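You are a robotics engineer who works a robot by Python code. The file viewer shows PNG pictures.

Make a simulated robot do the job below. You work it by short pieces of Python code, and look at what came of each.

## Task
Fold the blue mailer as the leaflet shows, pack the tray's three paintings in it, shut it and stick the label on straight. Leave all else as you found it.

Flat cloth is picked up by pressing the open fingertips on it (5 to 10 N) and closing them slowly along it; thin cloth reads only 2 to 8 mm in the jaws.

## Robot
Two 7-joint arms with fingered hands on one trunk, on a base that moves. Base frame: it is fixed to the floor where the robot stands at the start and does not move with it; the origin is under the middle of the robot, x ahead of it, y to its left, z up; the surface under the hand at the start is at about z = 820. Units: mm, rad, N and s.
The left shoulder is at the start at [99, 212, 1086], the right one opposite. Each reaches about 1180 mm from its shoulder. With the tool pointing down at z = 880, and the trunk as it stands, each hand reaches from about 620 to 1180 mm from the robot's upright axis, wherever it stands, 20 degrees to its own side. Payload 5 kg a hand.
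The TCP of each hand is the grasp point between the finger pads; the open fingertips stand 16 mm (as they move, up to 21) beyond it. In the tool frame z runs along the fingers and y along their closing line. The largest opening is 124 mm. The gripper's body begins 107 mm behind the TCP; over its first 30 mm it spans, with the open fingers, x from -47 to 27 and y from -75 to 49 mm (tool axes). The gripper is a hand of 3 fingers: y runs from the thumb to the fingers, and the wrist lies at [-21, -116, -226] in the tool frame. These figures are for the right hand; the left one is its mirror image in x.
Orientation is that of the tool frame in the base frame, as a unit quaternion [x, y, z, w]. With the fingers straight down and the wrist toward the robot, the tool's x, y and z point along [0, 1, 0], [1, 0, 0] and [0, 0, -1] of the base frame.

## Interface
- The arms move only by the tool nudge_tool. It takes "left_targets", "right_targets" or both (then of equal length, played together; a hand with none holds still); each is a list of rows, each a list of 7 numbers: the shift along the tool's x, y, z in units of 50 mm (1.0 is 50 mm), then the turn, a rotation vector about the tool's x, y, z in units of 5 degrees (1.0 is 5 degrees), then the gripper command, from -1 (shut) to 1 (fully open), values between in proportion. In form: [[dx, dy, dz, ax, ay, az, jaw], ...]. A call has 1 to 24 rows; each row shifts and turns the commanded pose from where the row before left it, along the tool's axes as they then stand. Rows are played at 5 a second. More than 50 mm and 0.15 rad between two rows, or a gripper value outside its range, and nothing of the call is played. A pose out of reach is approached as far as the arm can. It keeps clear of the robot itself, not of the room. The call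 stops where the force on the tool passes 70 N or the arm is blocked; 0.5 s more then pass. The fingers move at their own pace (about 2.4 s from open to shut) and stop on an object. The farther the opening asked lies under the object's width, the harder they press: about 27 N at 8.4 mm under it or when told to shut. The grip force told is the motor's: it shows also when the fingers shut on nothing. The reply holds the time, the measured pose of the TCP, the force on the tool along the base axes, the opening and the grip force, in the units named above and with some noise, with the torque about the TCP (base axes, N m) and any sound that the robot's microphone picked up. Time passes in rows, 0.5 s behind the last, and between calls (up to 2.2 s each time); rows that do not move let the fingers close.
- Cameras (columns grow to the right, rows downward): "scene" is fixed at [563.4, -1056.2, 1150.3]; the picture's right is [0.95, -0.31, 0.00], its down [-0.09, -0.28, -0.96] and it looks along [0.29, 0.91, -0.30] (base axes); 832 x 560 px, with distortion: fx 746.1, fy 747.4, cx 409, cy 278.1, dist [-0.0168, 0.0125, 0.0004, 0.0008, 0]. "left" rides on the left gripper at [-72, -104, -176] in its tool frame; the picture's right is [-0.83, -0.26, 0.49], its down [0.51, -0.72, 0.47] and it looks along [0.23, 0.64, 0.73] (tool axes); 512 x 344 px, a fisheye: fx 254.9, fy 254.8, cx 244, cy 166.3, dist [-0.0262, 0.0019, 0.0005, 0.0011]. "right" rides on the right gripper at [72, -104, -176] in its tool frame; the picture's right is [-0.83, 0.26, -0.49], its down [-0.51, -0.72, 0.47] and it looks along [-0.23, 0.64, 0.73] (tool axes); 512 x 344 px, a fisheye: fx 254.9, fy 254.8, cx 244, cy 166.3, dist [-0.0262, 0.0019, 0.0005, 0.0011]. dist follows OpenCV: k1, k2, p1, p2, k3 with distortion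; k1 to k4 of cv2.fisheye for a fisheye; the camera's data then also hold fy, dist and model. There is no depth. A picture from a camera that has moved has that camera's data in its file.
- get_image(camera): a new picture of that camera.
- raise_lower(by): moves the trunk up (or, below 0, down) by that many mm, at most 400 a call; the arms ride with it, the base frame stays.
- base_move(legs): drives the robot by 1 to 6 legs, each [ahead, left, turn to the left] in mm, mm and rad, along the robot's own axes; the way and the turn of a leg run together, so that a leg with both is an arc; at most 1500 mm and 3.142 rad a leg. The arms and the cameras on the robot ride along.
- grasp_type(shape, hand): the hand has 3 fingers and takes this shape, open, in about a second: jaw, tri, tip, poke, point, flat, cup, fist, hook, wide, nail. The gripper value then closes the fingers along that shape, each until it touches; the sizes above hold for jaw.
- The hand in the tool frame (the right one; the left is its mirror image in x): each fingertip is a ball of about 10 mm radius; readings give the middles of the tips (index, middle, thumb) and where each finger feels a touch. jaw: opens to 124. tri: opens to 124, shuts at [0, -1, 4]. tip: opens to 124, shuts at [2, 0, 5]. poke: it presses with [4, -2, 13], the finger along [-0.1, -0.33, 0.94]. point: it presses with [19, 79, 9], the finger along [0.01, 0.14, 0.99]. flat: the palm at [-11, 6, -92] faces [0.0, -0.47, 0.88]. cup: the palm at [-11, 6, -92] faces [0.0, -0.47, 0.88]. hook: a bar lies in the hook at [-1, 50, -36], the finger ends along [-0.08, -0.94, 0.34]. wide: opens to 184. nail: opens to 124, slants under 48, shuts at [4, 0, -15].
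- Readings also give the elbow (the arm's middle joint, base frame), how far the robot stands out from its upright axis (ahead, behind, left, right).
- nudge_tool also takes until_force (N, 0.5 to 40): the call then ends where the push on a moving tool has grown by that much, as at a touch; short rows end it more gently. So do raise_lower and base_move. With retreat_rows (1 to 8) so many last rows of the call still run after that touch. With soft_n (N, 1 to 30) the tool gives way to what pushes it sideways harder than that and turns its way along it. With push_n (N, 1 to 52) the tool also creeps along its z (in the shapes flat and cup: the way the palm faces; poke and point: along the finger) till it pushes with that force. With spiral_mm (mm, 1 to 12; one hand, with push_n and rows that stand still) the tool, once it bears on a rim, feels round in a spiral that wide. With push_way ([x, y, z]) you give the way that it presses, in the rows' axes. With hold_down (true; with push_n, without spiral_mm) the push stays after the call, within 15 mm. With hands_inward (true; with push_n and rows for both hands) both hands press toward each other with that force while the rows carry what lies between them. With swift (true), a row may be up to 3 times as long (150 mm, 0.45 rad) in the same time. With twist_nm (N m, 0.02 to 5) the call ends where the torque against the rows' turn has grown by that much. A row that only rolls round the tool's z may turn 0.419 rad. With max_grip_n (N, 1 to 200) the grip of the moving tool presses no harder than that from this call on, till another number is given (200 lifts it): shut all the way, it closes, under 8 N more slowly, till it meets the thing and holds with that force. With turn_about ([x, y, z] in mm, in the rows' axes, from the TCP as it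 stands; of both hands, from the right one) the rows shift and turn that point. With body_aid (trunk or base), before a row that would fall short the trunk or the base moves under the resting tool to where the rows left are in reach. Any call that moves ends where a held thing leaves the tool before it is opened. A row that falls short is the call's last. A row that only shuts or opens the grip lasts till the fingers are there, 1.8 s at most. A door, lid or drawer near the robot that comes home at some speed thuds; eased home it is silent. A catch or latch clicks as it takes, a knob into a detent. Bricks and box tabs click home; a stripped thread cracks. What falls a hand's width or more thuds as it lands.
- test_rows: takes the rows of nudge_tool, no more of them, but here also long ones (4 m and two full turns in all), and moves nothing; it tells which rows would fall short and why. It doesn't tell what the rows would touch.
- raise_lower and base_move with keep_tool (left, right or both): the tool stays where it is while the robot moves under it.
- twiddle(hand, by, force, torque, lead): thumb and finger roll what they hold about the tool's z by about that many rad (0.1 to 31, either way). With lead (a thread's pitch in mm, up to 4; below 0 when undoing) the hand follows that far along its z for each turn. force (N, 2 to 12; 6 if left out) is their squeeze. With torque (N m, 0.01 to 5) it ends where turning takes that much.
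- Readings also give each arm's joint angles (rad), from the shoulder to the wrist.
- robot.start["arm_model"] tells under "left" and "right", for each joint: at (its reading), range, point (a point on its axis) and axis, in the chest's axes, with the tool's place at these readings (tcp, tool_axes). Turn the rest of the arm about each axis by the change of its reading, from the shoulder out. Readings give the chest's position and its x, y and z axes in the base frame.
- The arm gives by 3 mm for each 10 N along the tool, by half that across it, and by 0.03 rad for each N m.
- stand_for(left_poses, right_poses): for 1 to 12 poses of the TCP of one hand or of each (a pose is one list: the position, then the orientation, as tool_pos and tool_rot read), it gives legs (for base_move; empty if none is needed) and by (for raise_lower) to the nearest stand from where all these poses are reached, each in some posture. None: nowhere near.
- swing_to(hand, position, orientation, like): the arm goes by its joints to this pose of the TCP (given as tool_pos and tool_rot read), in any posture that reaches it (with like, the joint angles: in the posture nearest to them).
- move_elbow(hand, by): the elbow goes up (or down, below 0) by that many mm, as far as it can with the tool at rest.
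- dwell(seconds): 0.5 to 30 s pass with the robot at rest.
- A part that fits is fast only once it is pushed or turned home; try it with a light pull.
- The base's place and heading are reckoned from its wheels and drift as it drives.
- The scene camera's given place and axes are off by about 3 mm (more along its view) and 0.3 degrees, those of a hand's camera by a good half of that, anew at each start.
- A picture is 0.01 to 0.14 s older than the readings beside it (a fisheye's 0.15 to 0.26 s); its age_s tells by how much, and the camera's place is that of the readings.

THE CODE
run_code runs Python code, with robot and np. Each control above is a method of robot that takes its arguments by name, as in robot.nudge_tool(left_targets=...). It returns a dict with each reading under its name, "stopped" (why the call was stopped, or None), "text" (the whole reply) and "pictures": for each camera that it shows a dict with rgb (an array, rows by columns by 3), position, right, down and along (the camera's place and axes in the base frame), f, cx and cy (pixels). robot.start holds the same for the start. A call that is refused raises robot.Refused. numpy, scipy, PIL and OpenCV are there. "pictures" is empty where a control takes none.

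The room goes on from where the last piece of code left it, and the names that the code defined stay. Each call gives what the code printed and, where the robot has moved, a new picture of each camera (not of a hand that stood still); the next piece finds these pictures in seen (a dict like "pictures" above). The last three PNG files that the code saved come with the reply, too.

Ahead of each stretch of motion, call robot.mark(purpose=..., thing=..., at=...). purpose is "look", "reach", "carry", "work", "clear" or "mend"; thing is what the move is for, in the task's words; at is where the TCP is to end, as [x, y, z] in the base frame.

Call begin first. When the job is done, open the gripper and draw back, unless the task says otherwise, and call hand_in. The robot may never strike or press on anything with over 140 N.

Request:
begin()

```text
The code runs in /workdir/runs/start0.
time: 0.0
left_tool_pos: [545.9, 481.6, 1027.9]
left_tool_rot: [0.706, 0.708, 0.001, 0.0]
left_ft_force: [0.2, -0.7, 0.2]
left_wrist_torque: [0.0, -0.02, 0.0]
left_grip_width: 123.5
left_grip_force: 0.2
left_shape: jaw
left_fingertips: [[-8.9, 71.2, 3.4], [16.1, 71.7, 4.7], [0.0, -72.2, 1.7]]
left_joint angles: [0.649, 1.302, 0.609, 2.225, 1.377, -1.676, 0.489]
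left_elbow: [131.8, 677.9, 983.4]
right_tool_pos: [765.3, -176.9, 1033.3]
right_tool_rot: [0.707, 0.707, -0.001, 0.0]
right_ft_force: [0.4, -0.3, -0.4]
right_wrist_torque: [0.01, -0.01, -0.01]
right_grip_width: 123.6
right_grip_force: 0.1
right_shape: jaw
right_fingertips: [[8.8, 71.6, 3.4], [-16.6, 72.1, 4.6], [-0.5, -72.3, 2.0]]
right_joint angles: [1.745, 0.553, -0.525, 1.95, 0.773, -2.011, 0.712]
right_elbow: [486.1, -446.6, 927.3]
trunk travel left (down, up): [-275.0, 288.0]
robot x, y, heading: [3.8, -1.9, 0.0]
stands out: [860.0, 297.0, 766.0, 540.0]
chest position: [83.3, -1.2, 1099.3]
chest axes: [[0.8074, 0.0, -0.59], [0.0, 1.0, 0.0], [0.59, 0.0, 0.8074]]
at 0 s; pictures: scene, right, left
```

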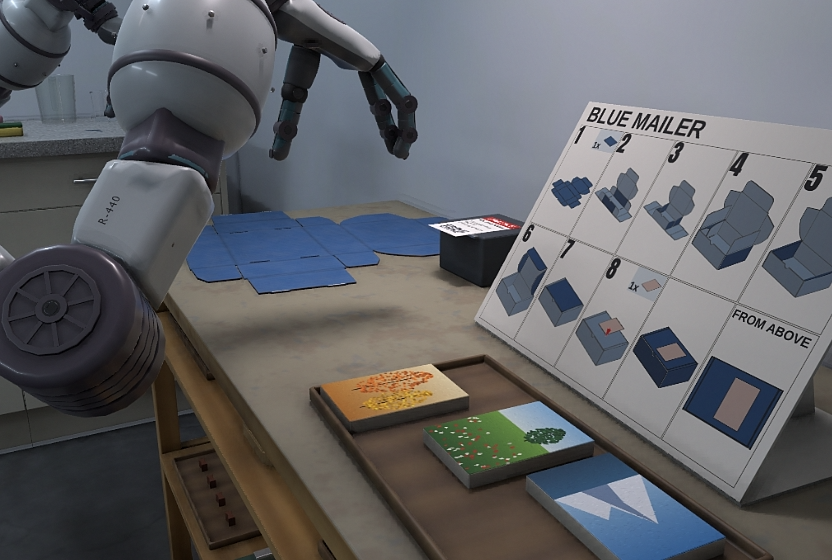

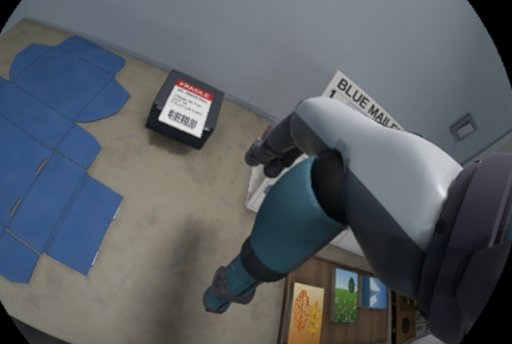

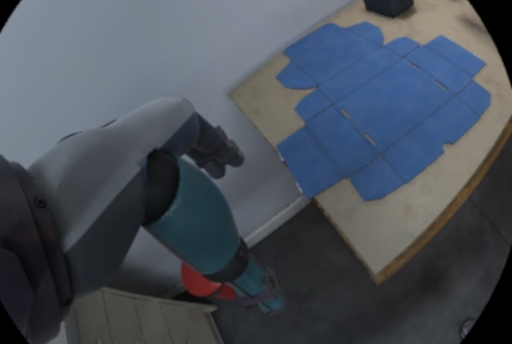

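```python
import numpy as np, cv2
from PIL import Image
print(robot.start.keys())
P=robot.start['pictures']
for k,v in P.items():
    print(k,{a:(b if a!='rgb' else b.shape) for a,b in v.items()})
def crop(p,box,s,name):
    im=Image.fromarray(p['rgb'] if isinstance(p,dict) else p).crop(box)
    im=im.resize((int(im.width*s),int(im.height*s)),Image.LANCZOS); im.save(name)
crop(P['scene'],(470,90,832,510),3,'a.png')
crop(P['scene'],(170,180,540,320),4,'b.png')
crop(P['left'],(250,0,512,220),5,'c.png')
print(robot.start['arm_model'])
```

```text
dict_keys(['stopped', 'text', 'time', 'left_tool_pos', 'left_tool_rot', 'left_ft_force', 'left_wrist_torque', 'left_grip_width', 'left_grip_force', 'left_shape', 'left_fingertips', 'left_joint angles', 'left_elbow', 'right_tool_pos', 'right_tool_rot', 'right_ft_force', 'right_wrist_torque', 'right_grip_width', 'right_grip_force', 'right_shape', 'right_fingertips', 'right_joint angles', 'right_elbow', 'trunk travel left (down, up)', 'robot x, y, heading', 'stands out', 'chest position', 'chest axes', 'pictures', 'arm_model'])
scene {'position': array([  563.4, -1056.2,  1150.3]), 'right': array([ 0.9512, -0.3086,  0.    ]), 'down': array([-0.0912, -0.281 , -0.9554]), 'along': array([ 0.2948,  0.9087, -0.2954]), 'f': 746.1, 'cx': 409.0, 'cy': 278.1, 'fy': 747.4, 'dist': array([-0.0168,  0.0125,  0.0004,  0.0008,  0.    ]), 'model': 'radial', 'age_s': 0.076, 'rgb': (560, 832, 3)}
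right {'position': array([ 660.7, -103.6, 1208.5]), 'right': array([ 0.2627, -0.8305,  0.4911]), 'down': array([-0.7215, -0.507 , -0.4716]), 'along': array([ 0.6407, -0.2304, -0.7324]), 'f': 254.9, 'cx': 244.0, 'cy': 166.3, 'fy': 254.8, 'dist': array([-0.0262,  0.0019,  0.0005,  0.0011]), 'model': 'fisheye', 'age_s': 0.185, 'rgb': (344, 512, 3)}
left {'position': array([ 440.6,  408.8, 1205.3]), 'right': array([-0.2622, -0.8304, -0.4916]), 'down': array([-0.7221,  0.5068, -0.471 ]), 'along': array([ 0.6403,  0.2314, -0.7325]), 'f': 254.9, 'cx': 244.0, 'cy': 166.3, 'fy': 254.8, 'dist': array([-0.0262,  0.0019,  0.0005,  0.0011]), 'model': 'fisheye', 'age_s': 0.178, 'rgb': (344, 512, 3)}
{'left': {'at': [0.65014, 1.30167, 0.60895, 2.22617, 1.37741, -1.67517, 0.48887], 'range': [[-1.15192, 2.96706], [-0.40143, 2.56563], [-2.56563, 2.56563], [0.03491, 2.51327], [-2.86234, 2.86234], [-2.00713, 2.00713], [-3.00197, 3.00197]], 'point': [[20.0, 127.9, 0.0], [20.0, 211.7, 0.0], [43.1, 350.1, -30.4], [108.5, 678.4, -67.7], [141.9, 643.2, 69.8], [188.5, 503.0, 331.2], [241.1, 502.9, 315.3]], 'axis': [[0.0, -1.0, 0.0], [0.796, 0.0, 0.6052], [-0.1609, -0.964, 0.2117], [0.9339, -0.2181, -0.2832], [-0.155, 0.4669, -0.8706], [-0.1366, -0.8829, -0.4492], [-0.957, 0.0004, 0.2902]], 'slides': [False, False, False, False, False, False, False], 'tcp': [414.9, 481.5, 217.4], 'tool_axes': [[0.0003, 1.0, -0.0003], [0.8077, -0.0001, 0.5896], [0.5896, -0.0004, -0.8077]]}, 'right': {'at': [1.74498, 0.55327, -0.52552, 1.94971, 0.77318, -2.0101, 0.7114], 'range': [[-1.15192, 2.96706], [-0.40143, 2.56563], [-2.56563, 2.56563], [0.03491, 2.51327], [-2.86234, 2.86234], [-2.00713, 2.00713], [-3.00197, 3.00197]], 'point': [[20.0, -128.0, 0.0], [20.0, -211.7, 0.0], [140.3, -287.2, 21.2], [424.8, -447.8, 102.8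], [424.8, -376.2, 229.8], [362.3, -198.8, 463.8], [415.0, -198.8, 447.9]], 'axis': [[0.0, -1.0, 0.0], [0.1733, 0.0, -0.9849], [0.8379, -0.5255, 0.1475], [-0.5347, -0.736, 0.4152], [-0.208, 0.5909, 0.7795], [0.1893, -0.7575, 0.6248], [0.957, -0.0001, -0.2901]], 'slides': [False, False, False, False, False, False, False], 'tcp': [588.8, -177.4, 350.0], 'tool_axes': [[0.0001, 1.0, 0.0001], [0.8076, -0.0001, 0.5897], [0.5897, 0.0, -0.8076]]}}
at 0 s; pictures: a.png, b.png, c.png
```

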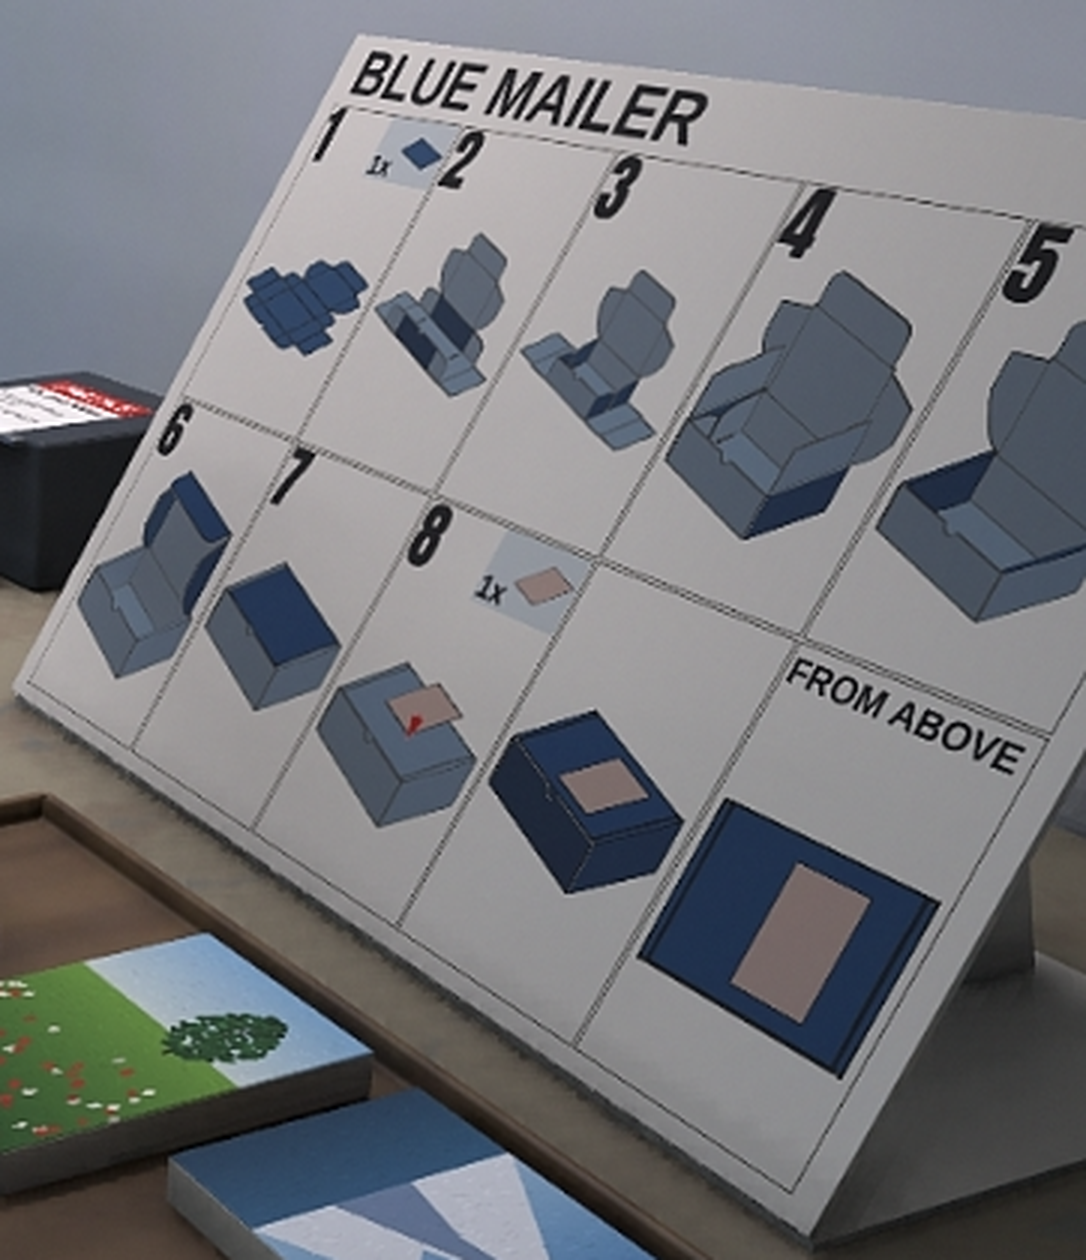

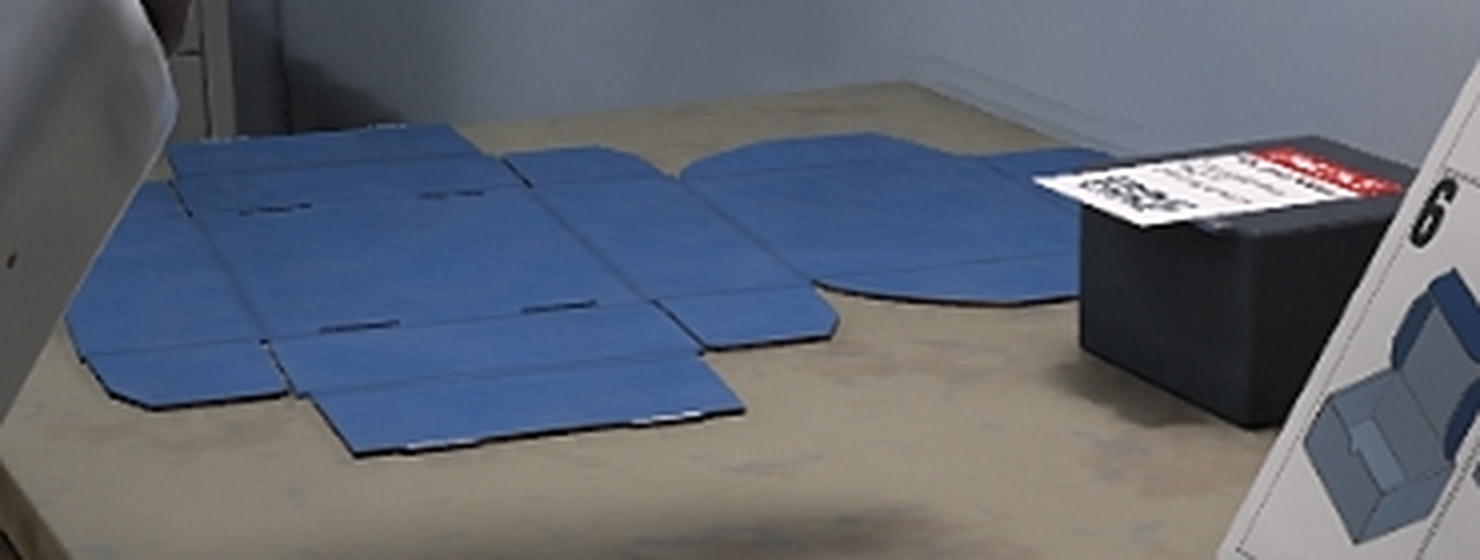

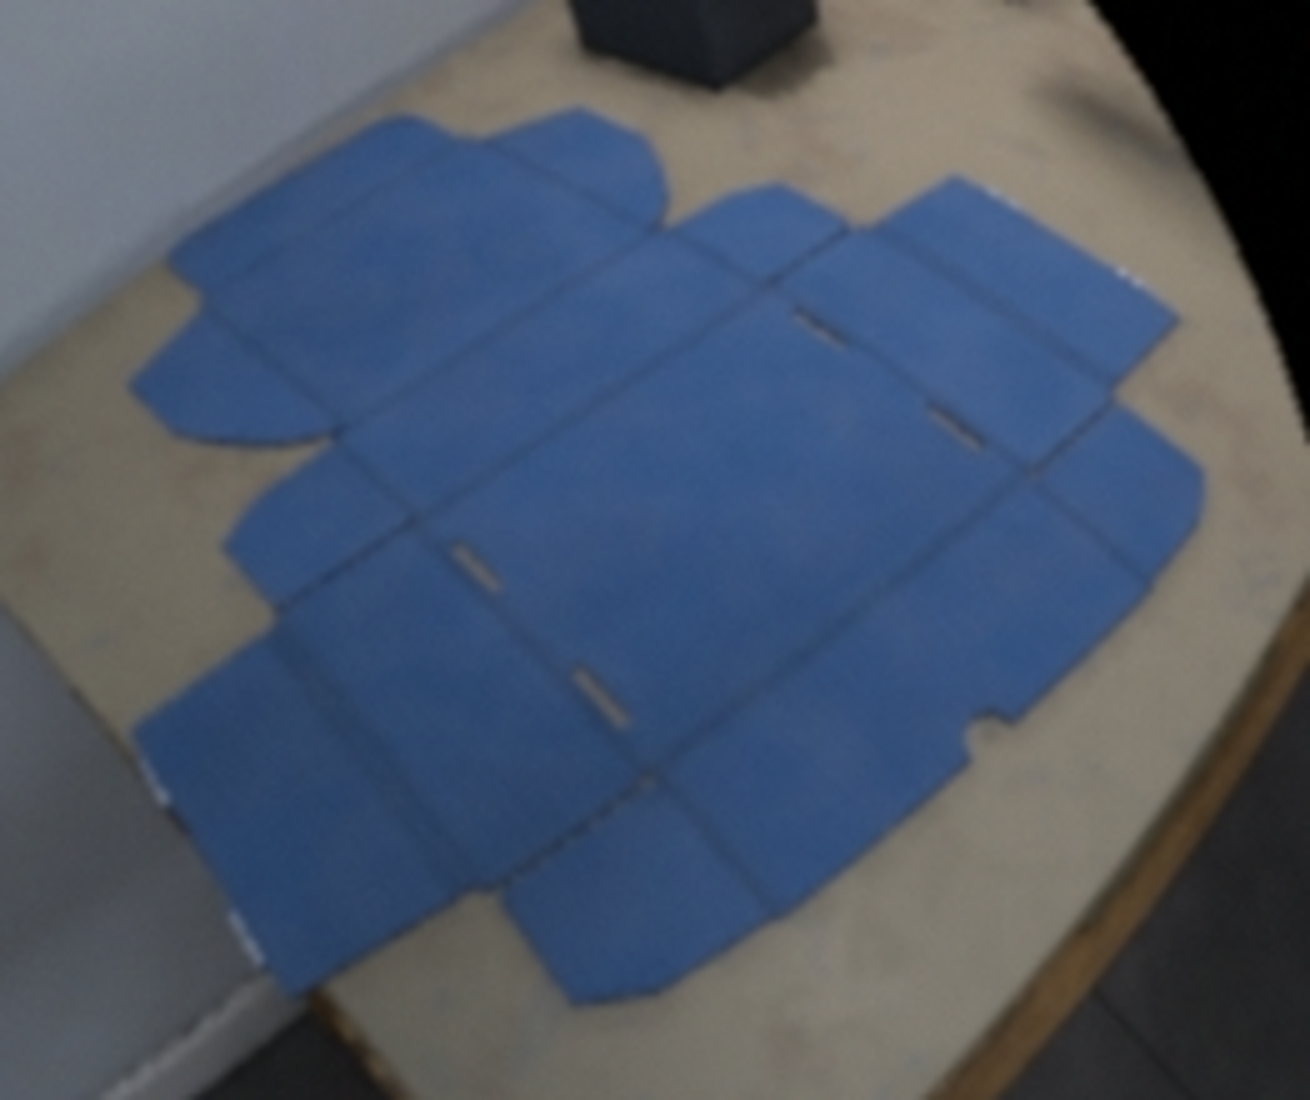

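```python
def proj(c,X):
    X=np.asarray(X,float); sh=X.shape[:-1]; X=X.reshape(-1,3)-c['position']
    R=np.array([c['right'],c['down'],c['along']]); Y=X@R.T
    d=c['dist']
    if c['model']=='fisheye':
        r=np.hypot(Y[:,0],Y[:,1]); th=np.arctan2(r,Y[:,2])
        td=th*(1+d[0]*th**2+d[1]*th**4+d[2]*th**6+d[3]*th**8)
        x=Y[:,0]/np.maximum(r,1e-9)*td; y=Y[:,1]/np.maximum(r,1e-9)*td
    else:
        a=Y[:,0]/Y[:,2]; b=Y[:,1]/Y[:,2]; r2=a*a+b*b
        k=1+d[0]*r2+d[1]*r2**2+d[4]*r2**3
        x=a*k+2*d[2]*a*b+d[3]*(r2+2*a*a); y=b*k+d[2]*(r2+2*b*b)+2*d[3]*a*b
        x[Y[:,2]<=0]=-1e3
    return np.stack([c['f']*x+c['cx'],c['fy']*y+c['cy']],-1).reshape(sh+(2,))
def ray(c,u,v):
    K=np.array([[c['f'],0,c['cx']],[0,c['fy'],c['cy']],[0,0,1.]])
    p=np.array([[[u,v]]],float)
    if c['model']=='fisheye':
        x=(u-c['cx'])/c['f']; y=(v-c['cy'])/c['fy']; td=np.hypot(x,y); th=td; d=c['dist']
        for i in range(20): th=td/(1+d[0]*th**2+d[1]*th**4+d[2]*th**6+d[3]*th**8)
        q=np.array([x/max(td,1e-9)*np.sin(th),y/max(td,1e-9)*np.sin(th),np.cos(th)])
    else:
        q=cv2.undistortPoints(p,K,np.array(c['dist'],float))[0,0]; q=np.array([q[0],q[1],1.])
    w=q[0]*c['right']+q[1]*c['down']+q[2]*c['along']
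    return w/np.linalg.norm(w)
def onz(c,u,v,z):
    w=ray(c,u,v); return c['position']+w*(z-c['position'][2])/w[2]
def tri(obs):
    A=np.zeros((3,3)); b=np.zeros(3)
    for c,u,v in obs:
        w=ray(c,u,v); M=np.eye(3)-np.outer(w,w); A+=M; b+=M@c['position']
    X=np.linalg.solve(A,b)
    return X,[np.round(proj(c,X)-[u,v],1) for c,u,v in obs]
def top(c,x0,x1,y0,y1,z,s,name=None,grid=50,img=None):
    # picture: up = +x, right = -y
    xs=x1-np.arange(int((x1-x0)*s))/s; ys=y1-np.arange(int((y1-y0)*s))/s
    X,Y=np.meshgrid(xs,ys,indexing='ij')
    uv=proj(c,np.stack([X,Y,np.full_like(X,z)],-1)).astype(np.float32)
    o=cv2.remap(c['rgb'] if img is None else img,uv[...,0],uv[...,1],cv2.INTER_CUBIC)
    o=np.clip(o,0,255).astype(np.uint8).copy()
    if grid:
        for x in range(int(np.ceil(x0/grid))*grid,int(x1)+1,grid):
            r=int((x1-x)*s); cv2.line(o,(0,r),(12,r),(255,255,0),1); cv2.putText(o,str(x),(14,r+4),0,0.4,(255,255,0),1)
            for y in range(int(np.ceil(y0/grid))*grid,int(y1)+1,grid):
                cv2.drawMarker(o,(int((y1-y)*s),r),(255,255,0),cv2.MARKER_CROSS,5,1)
        for y in range(int(np.ceil(y0/grid))*grid,int(y1)+1,grid):
            q=int((y1-y)*s); cv2.putText(o,str(y),(q-12,12),0,0.4,(255,255,0),1)
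    if name: Image.fromarray(o).save(name)
    return o
def avg(cam,n=8):
    L=[robot.get_image(camera=cam)['pictures'][cam] for i in range(n)]
    c=dict(L[-1]); c['rgb']=np.mean([l['rgb'].astype(float) for l in L],0).round().astype(np.uint8); return c
S0=avg('scene'); L0=avg('left'); R0=avg('right')
top(L0,500,1100,-150,550,820,2,'a.png'); top(R0,500,1100,-650,450,820,1.4,'b.png'); top(S0,500,1100,-750,550,820,1.2,'c.png')
```

```text
at 0 s; pictures: a.png, b.png, c.png
```

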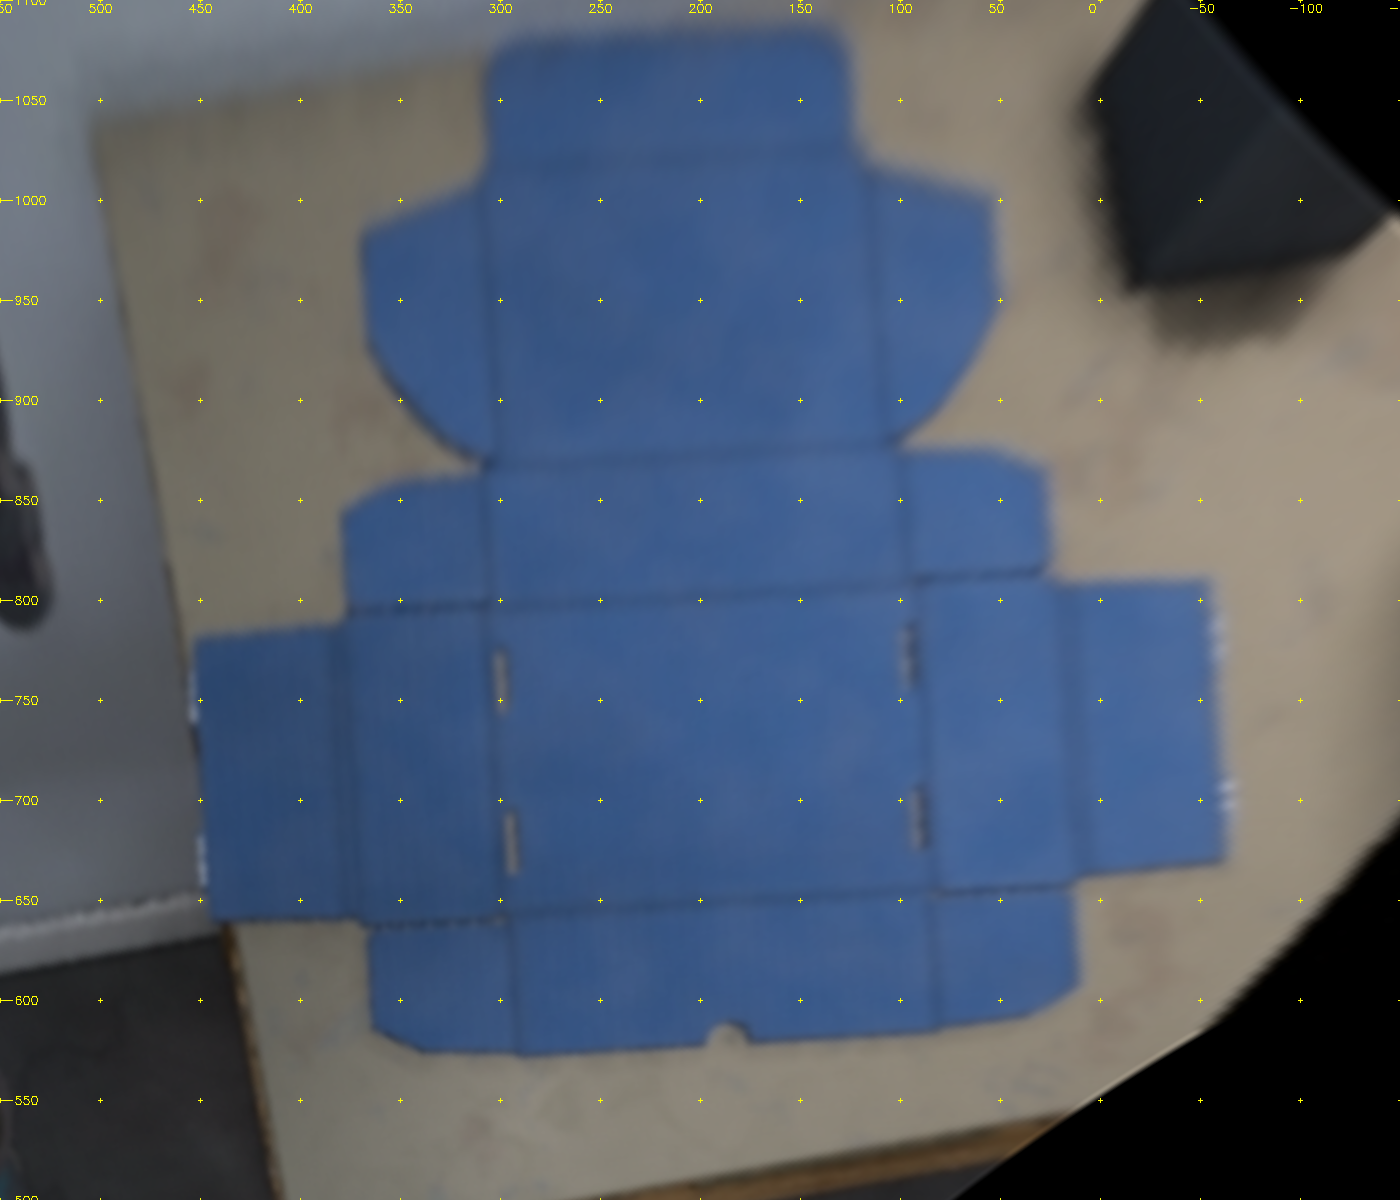

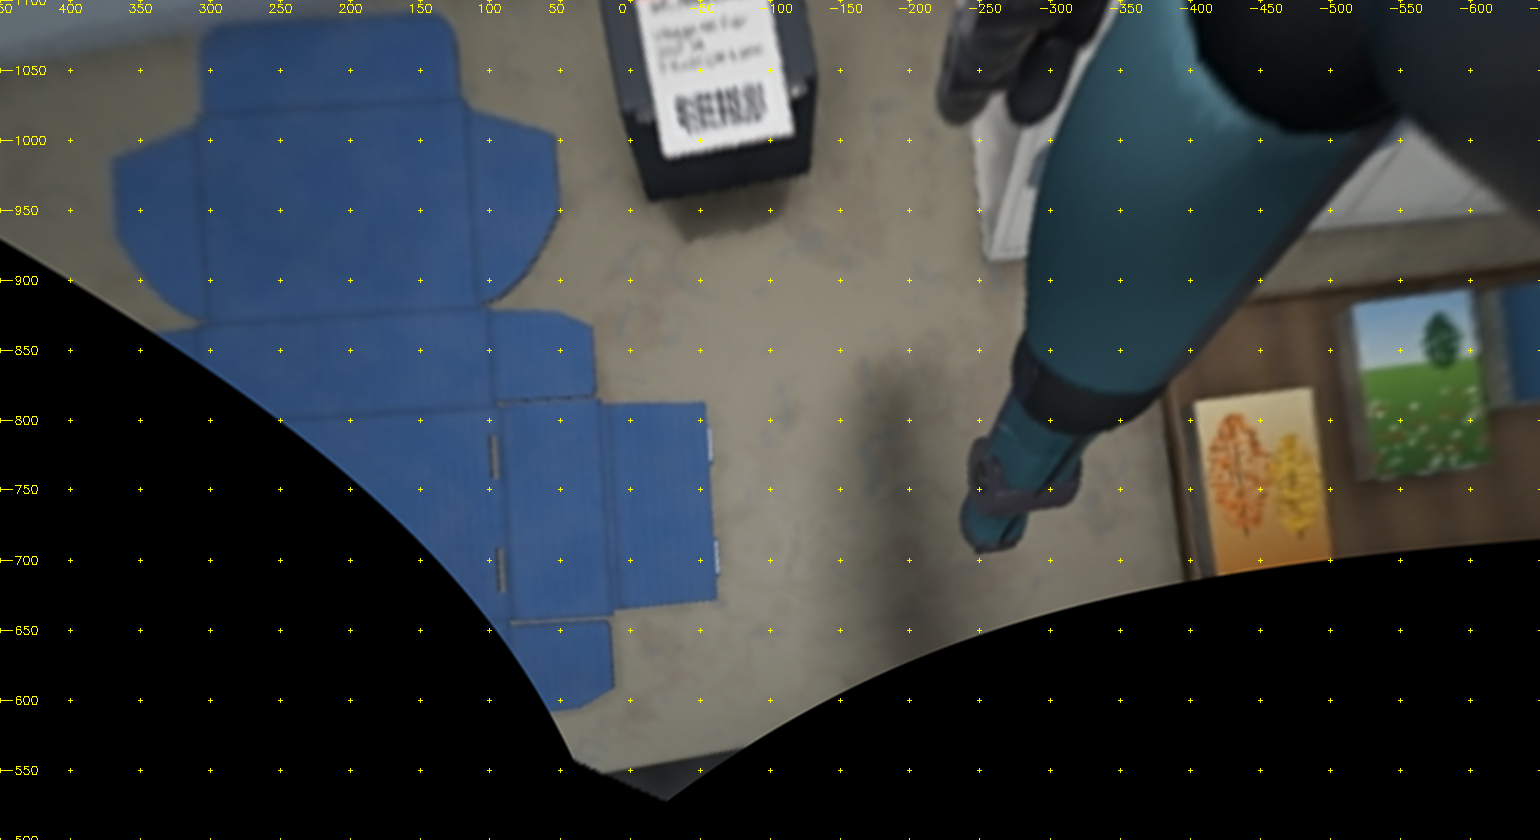

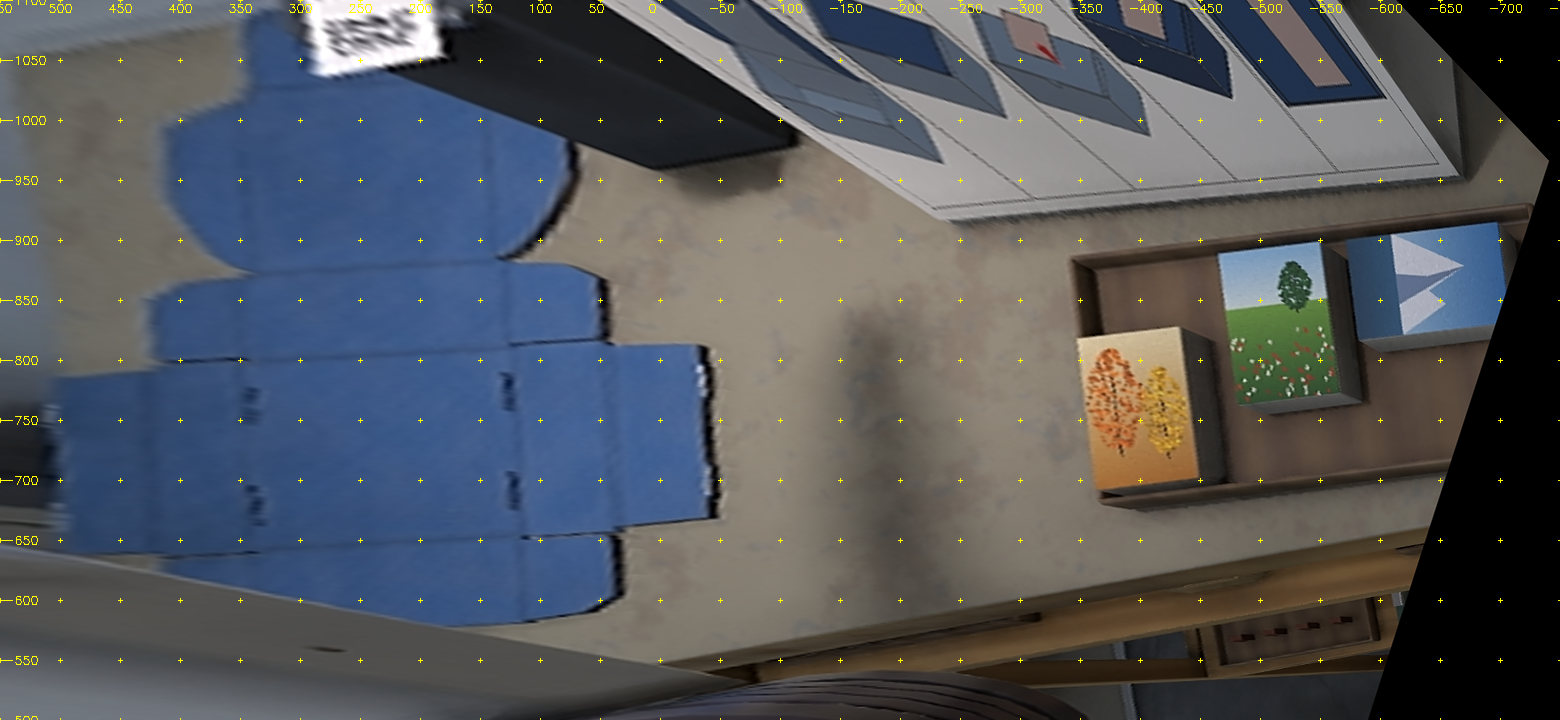

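```python
S0=avg('scene',16)
# leaflet rectification from its frame
def und(c,pts):
    K=np.array([[c['f'],0,c['cx']],[0,c['fy'],c['cy']],[0,0,1.]])
    return cv2.undistortPoints(np.array(pts,float).reshape(-1,1,2),K,np.array(c['dist'],float),P=K).reshape(-1,2)
BL=onz(S0,474.5,321.5,823); BR=onz(S0,740,503,823); print(BL,BR,np.linalg.norm(BR-BL))
e1=(BR-BL)/np.linalg.norm(BR-BL)
w=ray(S0,589,101.5); t=((BL-S0['position'])@e1)/(w@e1); TL=S0['position']+t*w; print(TL,np.linalg.norm(TL-BL))
e2=(TL-BL)/np.linalg.norm(TL-BL)
s=3.6
a,b=np.meshgrid(np.arange(int(430*s))/s,np.linalg.norm(TL-BL)-np.arange(int(np.linalg.norm(TL-BL)*s))/s)
uv=proj(S0,BL+a[...,None]*e1+b[...,None]*e2).astype(np.float32)
LF=cv2.remap(S0['rgb'],uv[...,0],uv[...,1],cv2.INTER_CUBIC)
Image.fromarray(np.clip(LF*1.4,0,255).astype(np.uint8)).save('a.png')
crop(np.clip(S0['rgb']*1.6,0,255).astype(np.uint8),(240,0,450,180),6,'b.png')
crop(np.clip(S0['rgb']*1.4,0,255).astype(np.uint8),(220,225,470,305),6,'c.png')
```

```text
[ 911.34123077 -249.0405987   823.        ] [ 950.52116172 -671.07602357  823.        ] 423.850170264125
[1061.27609932 -235.12129844 1087.16444921] 304.06753847678874
at 0 s; pictures: a.png, b.png, c.png
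```

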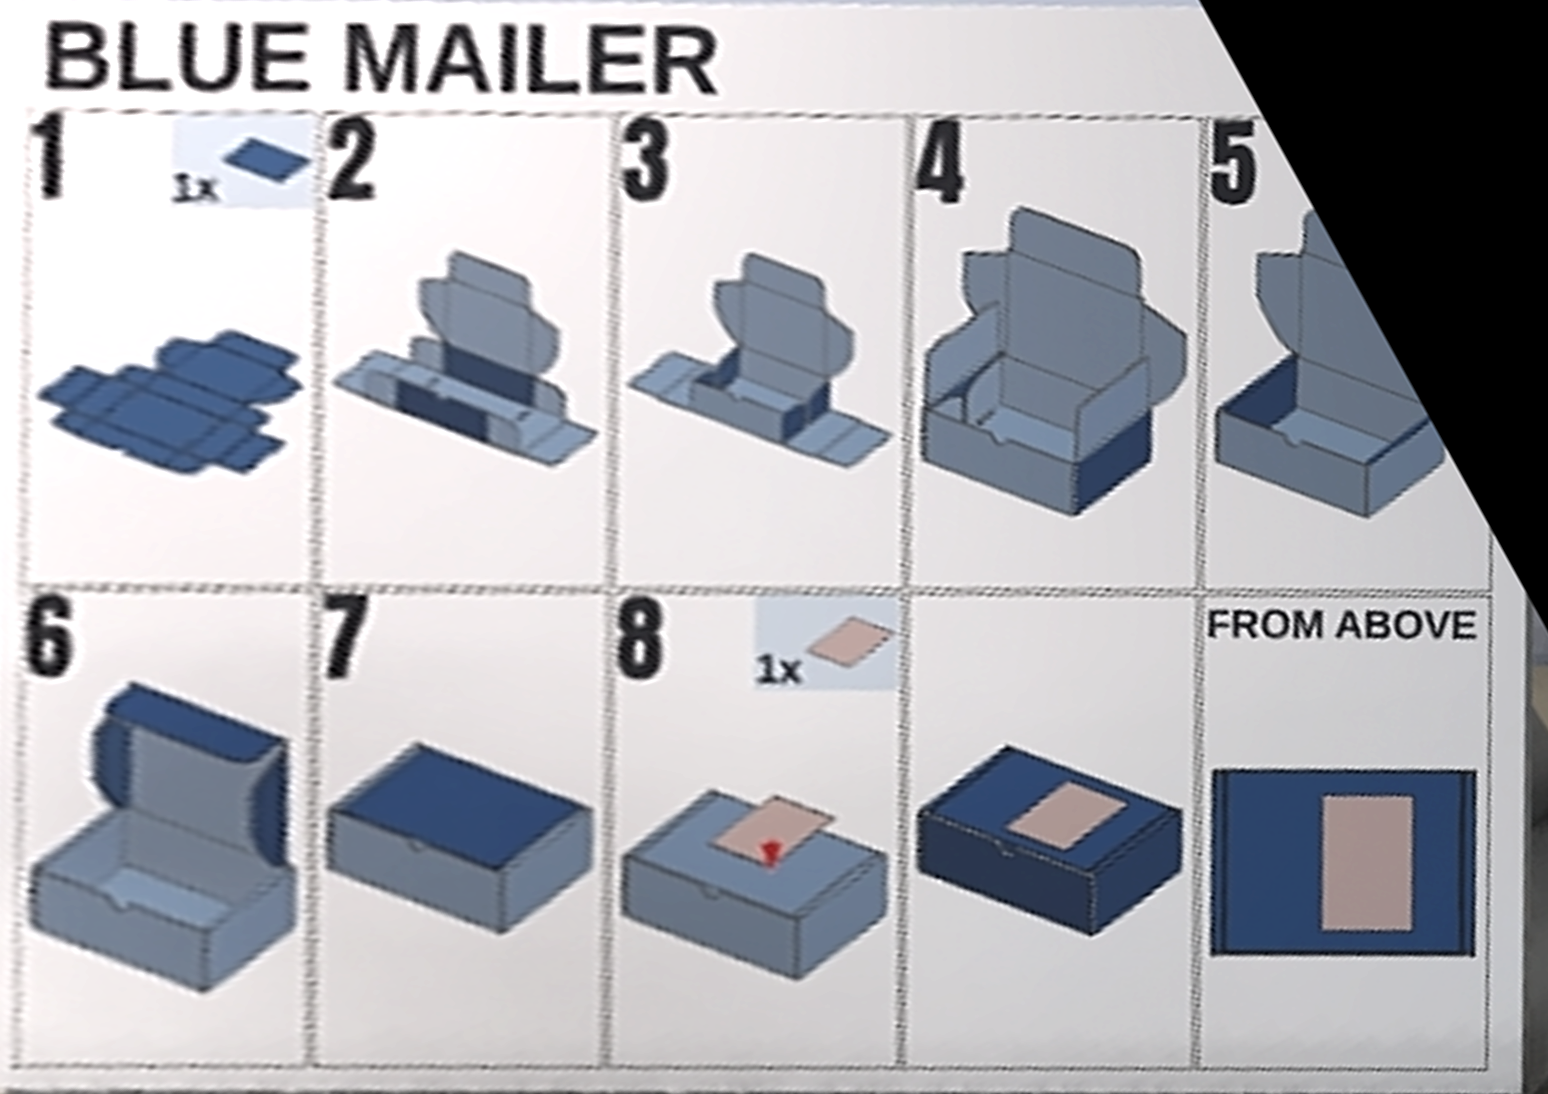

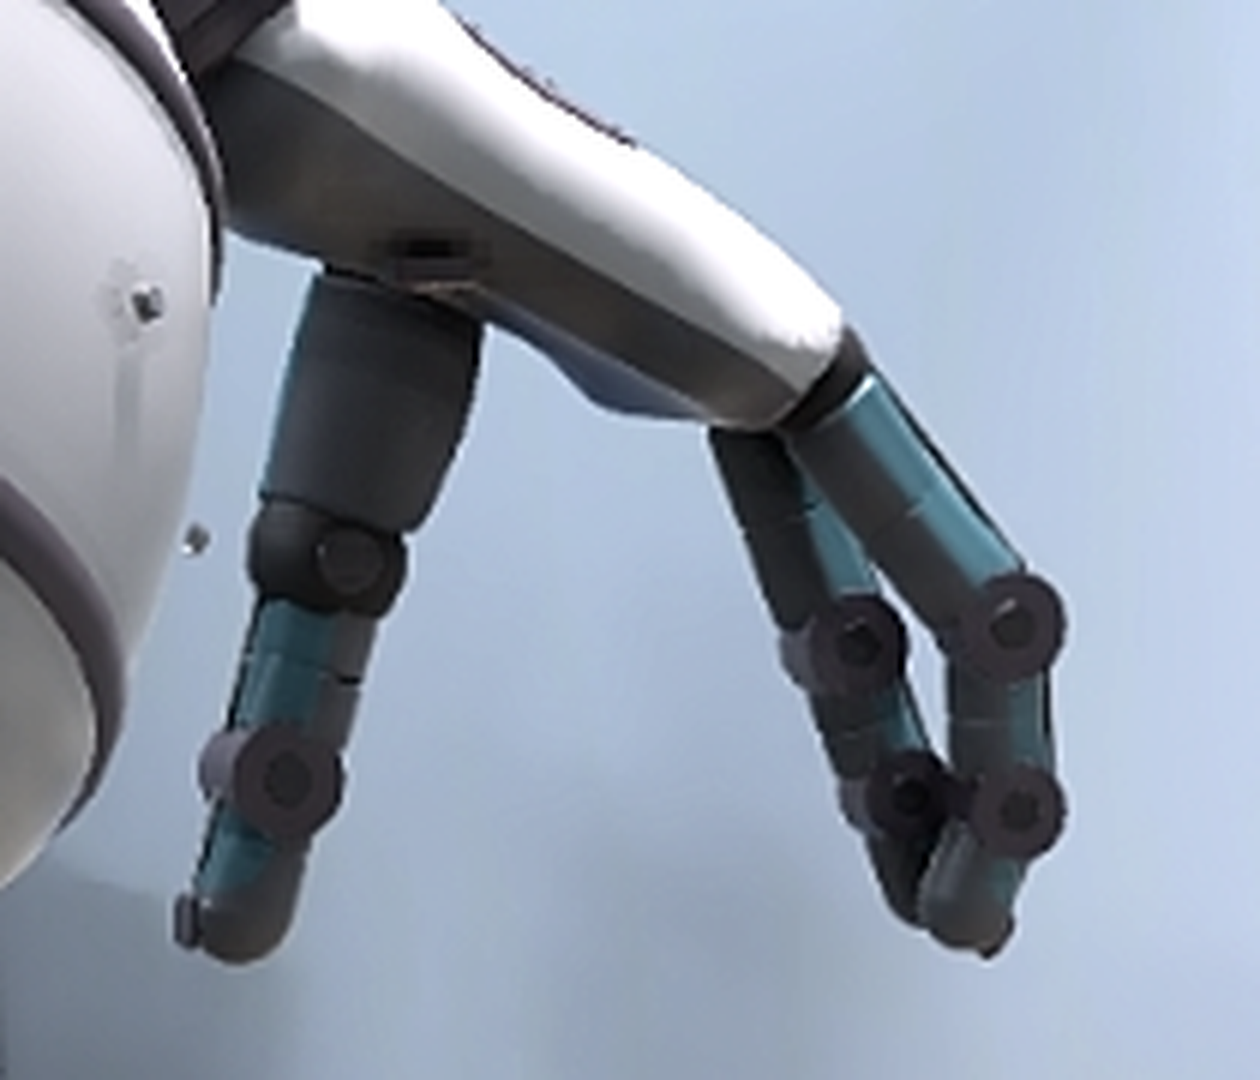

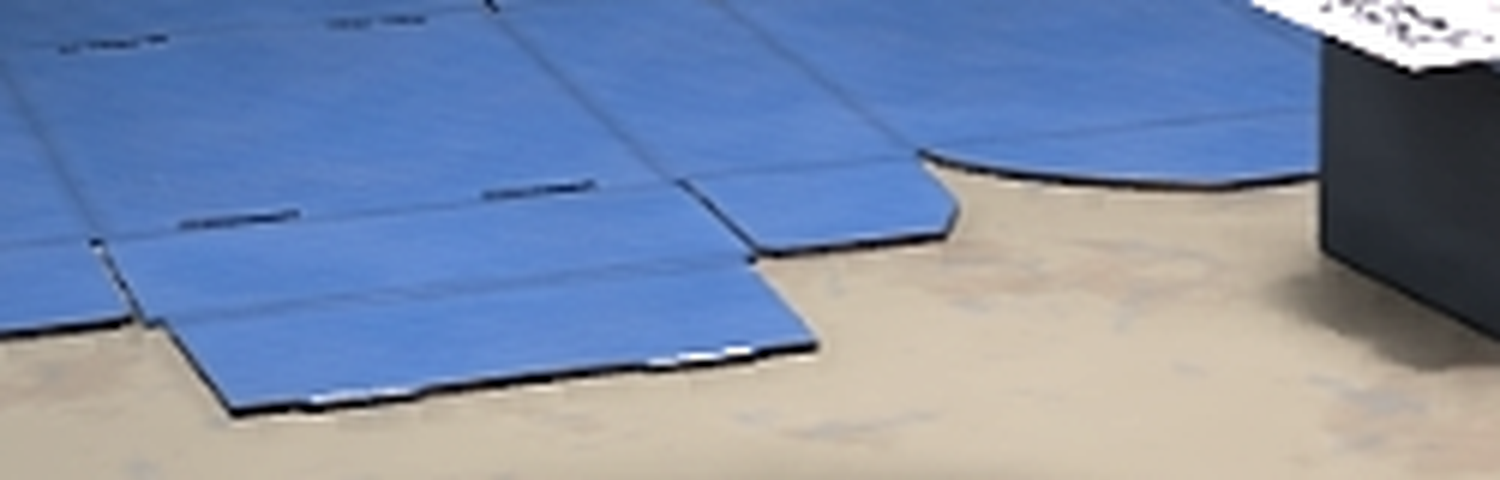

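```python
L0=avg('left',16); R0=avg('right',16)
def Rz(a): return np.array([[np.cos(a),-np.sin(a),0],[np.sin(a),np.cos(a),0],[0,0,1.]])
def topb(c,O,yaw,u0,u1,v0,v1,s,name=None,grid=20,gain=1.0,sharp=0):
    us=u1-np.arange(int((u1-u0)*s))/s; vs=v1-np.arange(int((v1-v0)*s))/s
    U,V=np.meshgrid(us,vs,indexing='ij')
    X=np.stack([U,V,0*U],-1)@Rz(yaw).T+O
    uv=proj(c,X).astype(np.float32)
    im=c['rgb'].astype(np.float32)
    if sharp: im=im+sharp*(im-cv2.GaussianBlur(im,(0,0),1.5))
    o=cv2.remap(im,uv[...,0],uv[...,1],cv2.INTER_CUBIC)
    o=np.clip(o*gain,0,255).astype(np.uint8).copy()
    if grid:
        for x in range(int(np.ceil(u0/grid))*grid,int(u1)+1,grid):
            r=int((u1-x)*s); cv2.putText(o,str(x),(2,r+4),0,0.4,(255,255,0),1)
            for y in range(int(np.ceil(v0/grid))*grid,int(v1)+1,grid):
                cv2.drawMarker(o,(int((v1-y)*s),r),(255,255,0),cv2.MARKER_CROSS,3,1)
        for y in range(int(np.ceil(v0/grid))*grid,int(v1)+1,grid):
            q=int((v1-y)*s); cv2.putText(o,str(y),(q-12,12),0,0.35,(255,255,0),1)
    if name: Image.fromarray(o).save(name)
    return o
O0=np.array([726,195,822.]); yaw0=np.radians(3.6)
topb(L0,O0,yaw0,-170,380,-280,280,2.6,'a.png',gain=1.5,sharp=1.5)
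topb(R0,O0,yaw0,-170,380,-280,200,2.6,'b.png',gain=1.5,sharp=1.5);
```

```text
at 0 s; pictures: a.png, b.png
```

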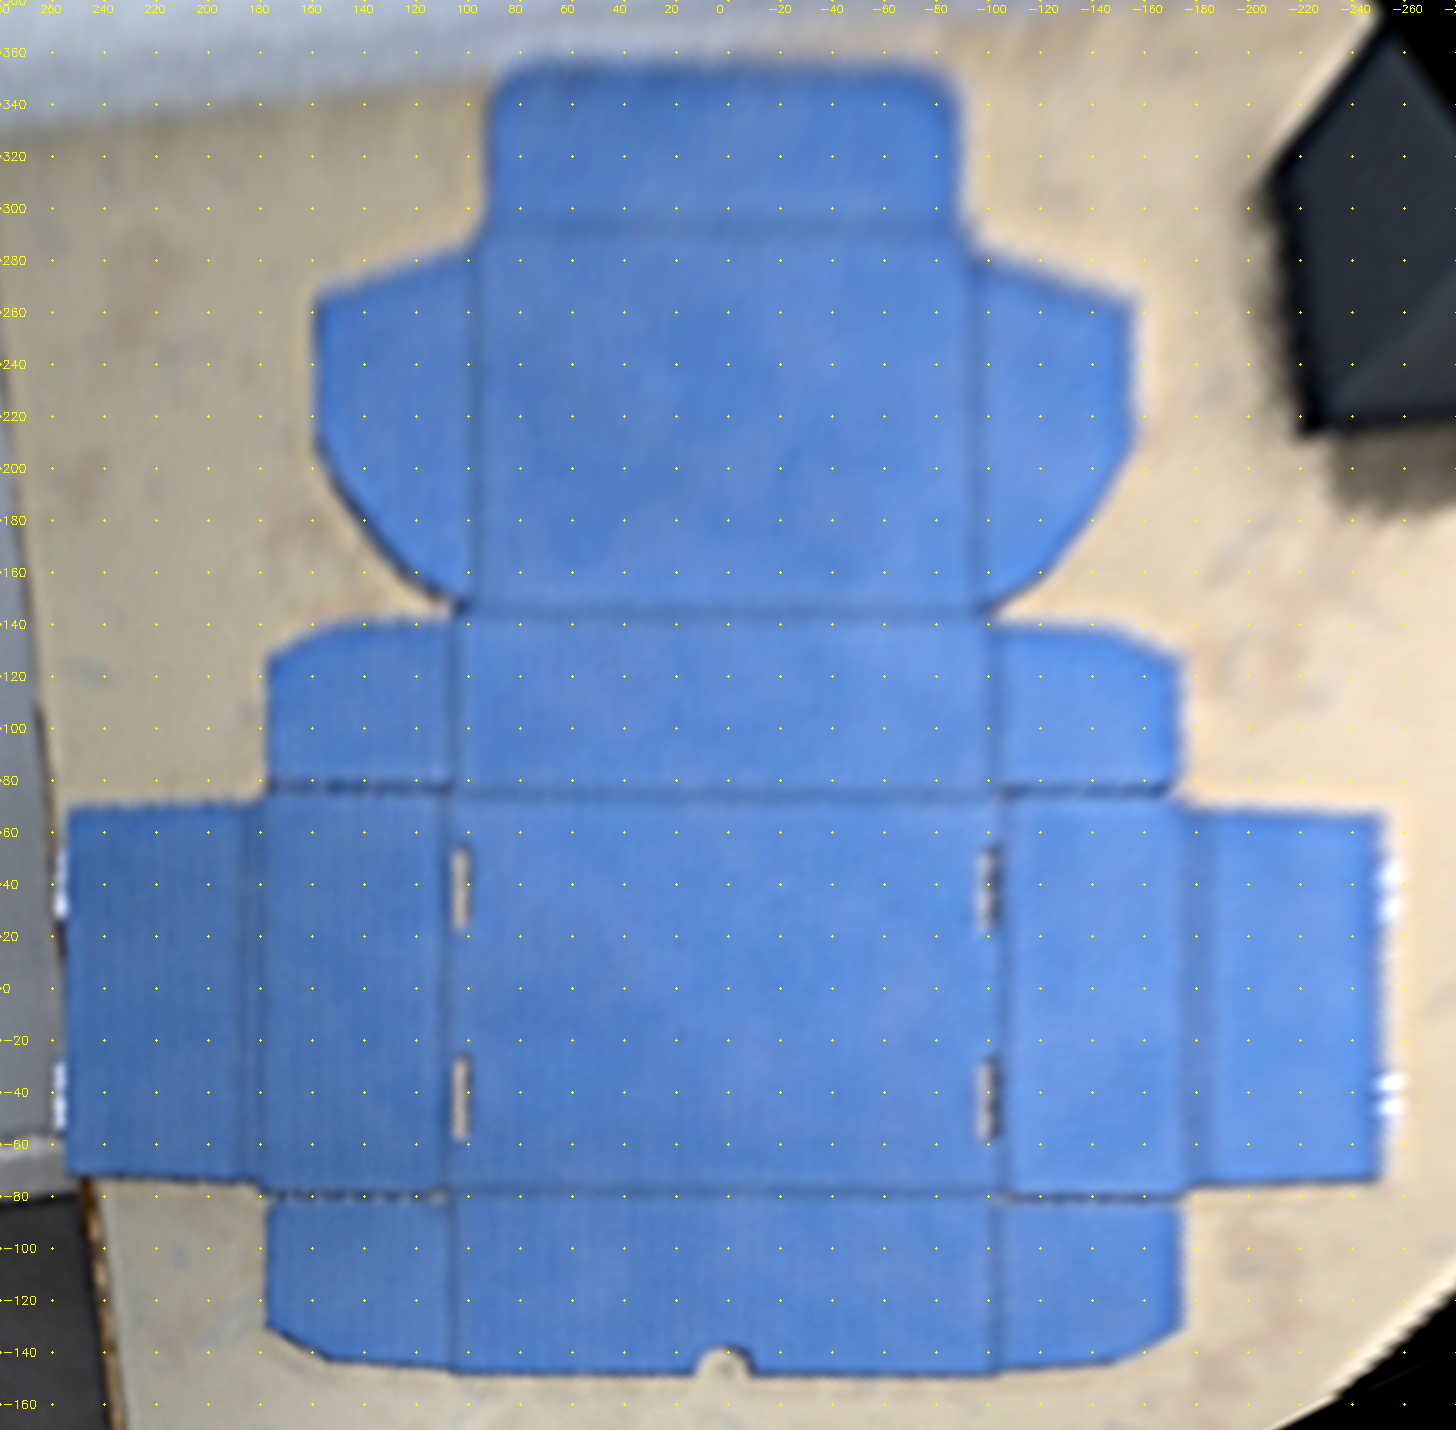

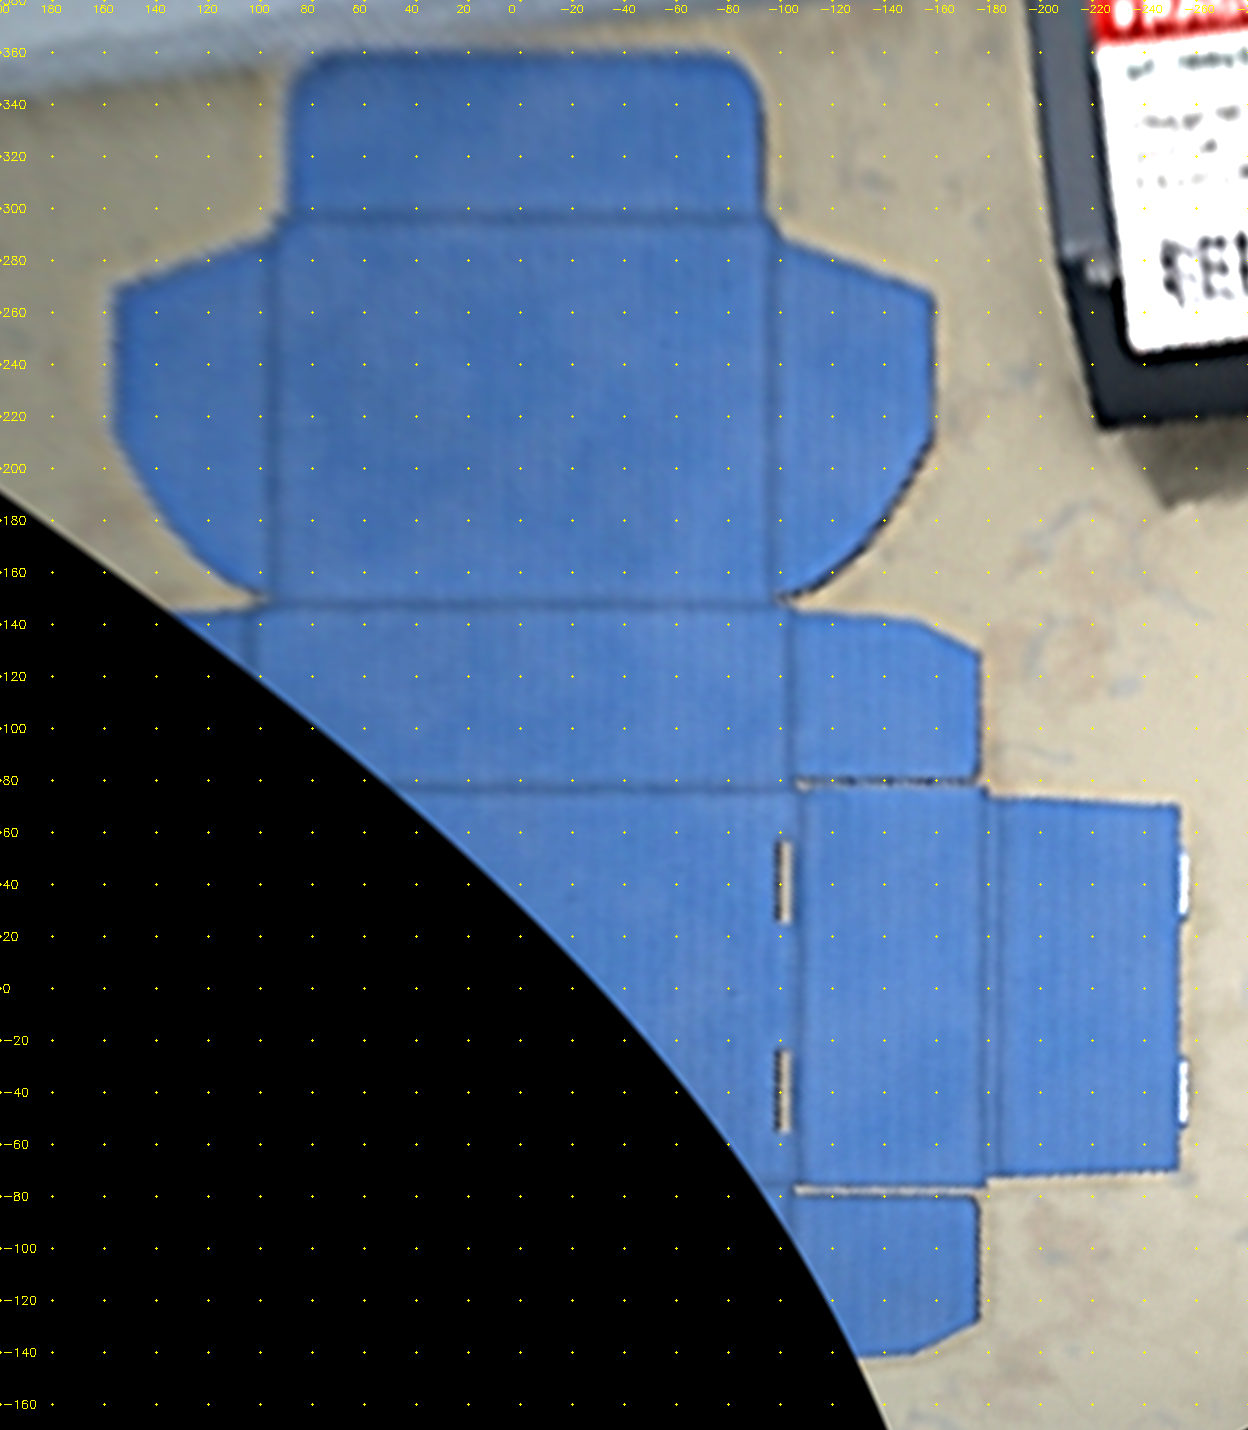

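```python
top(L0,-400,1500,-300,2000,0,0.55,'a.png',grid=200,img=np.clip(L0['rgb']*1.8,0,255).astype(np.uint8))
top(L0,400,1150,0,600,819,1.8,'b.png',img=np.clip(L0['rgb']*1.5,0,255).astype(np.uint8))
crop(np.clip(L0['rgb']*1.8,0,255).astype(np.uint8),(0,0,512,344),2.6,'c.png')
for p in [(0,452),(100,432),(150,424)]: print(onz(S0,*p,0))
```

```text
[   6.98628584 1190.62218216    0.        ]
[ 284.32521942 1229.1779417     0.        ]
[ 433.95328498 1235.95007721    0.        ]
at 0 s; pictures: a.png, b.png, c.png
```

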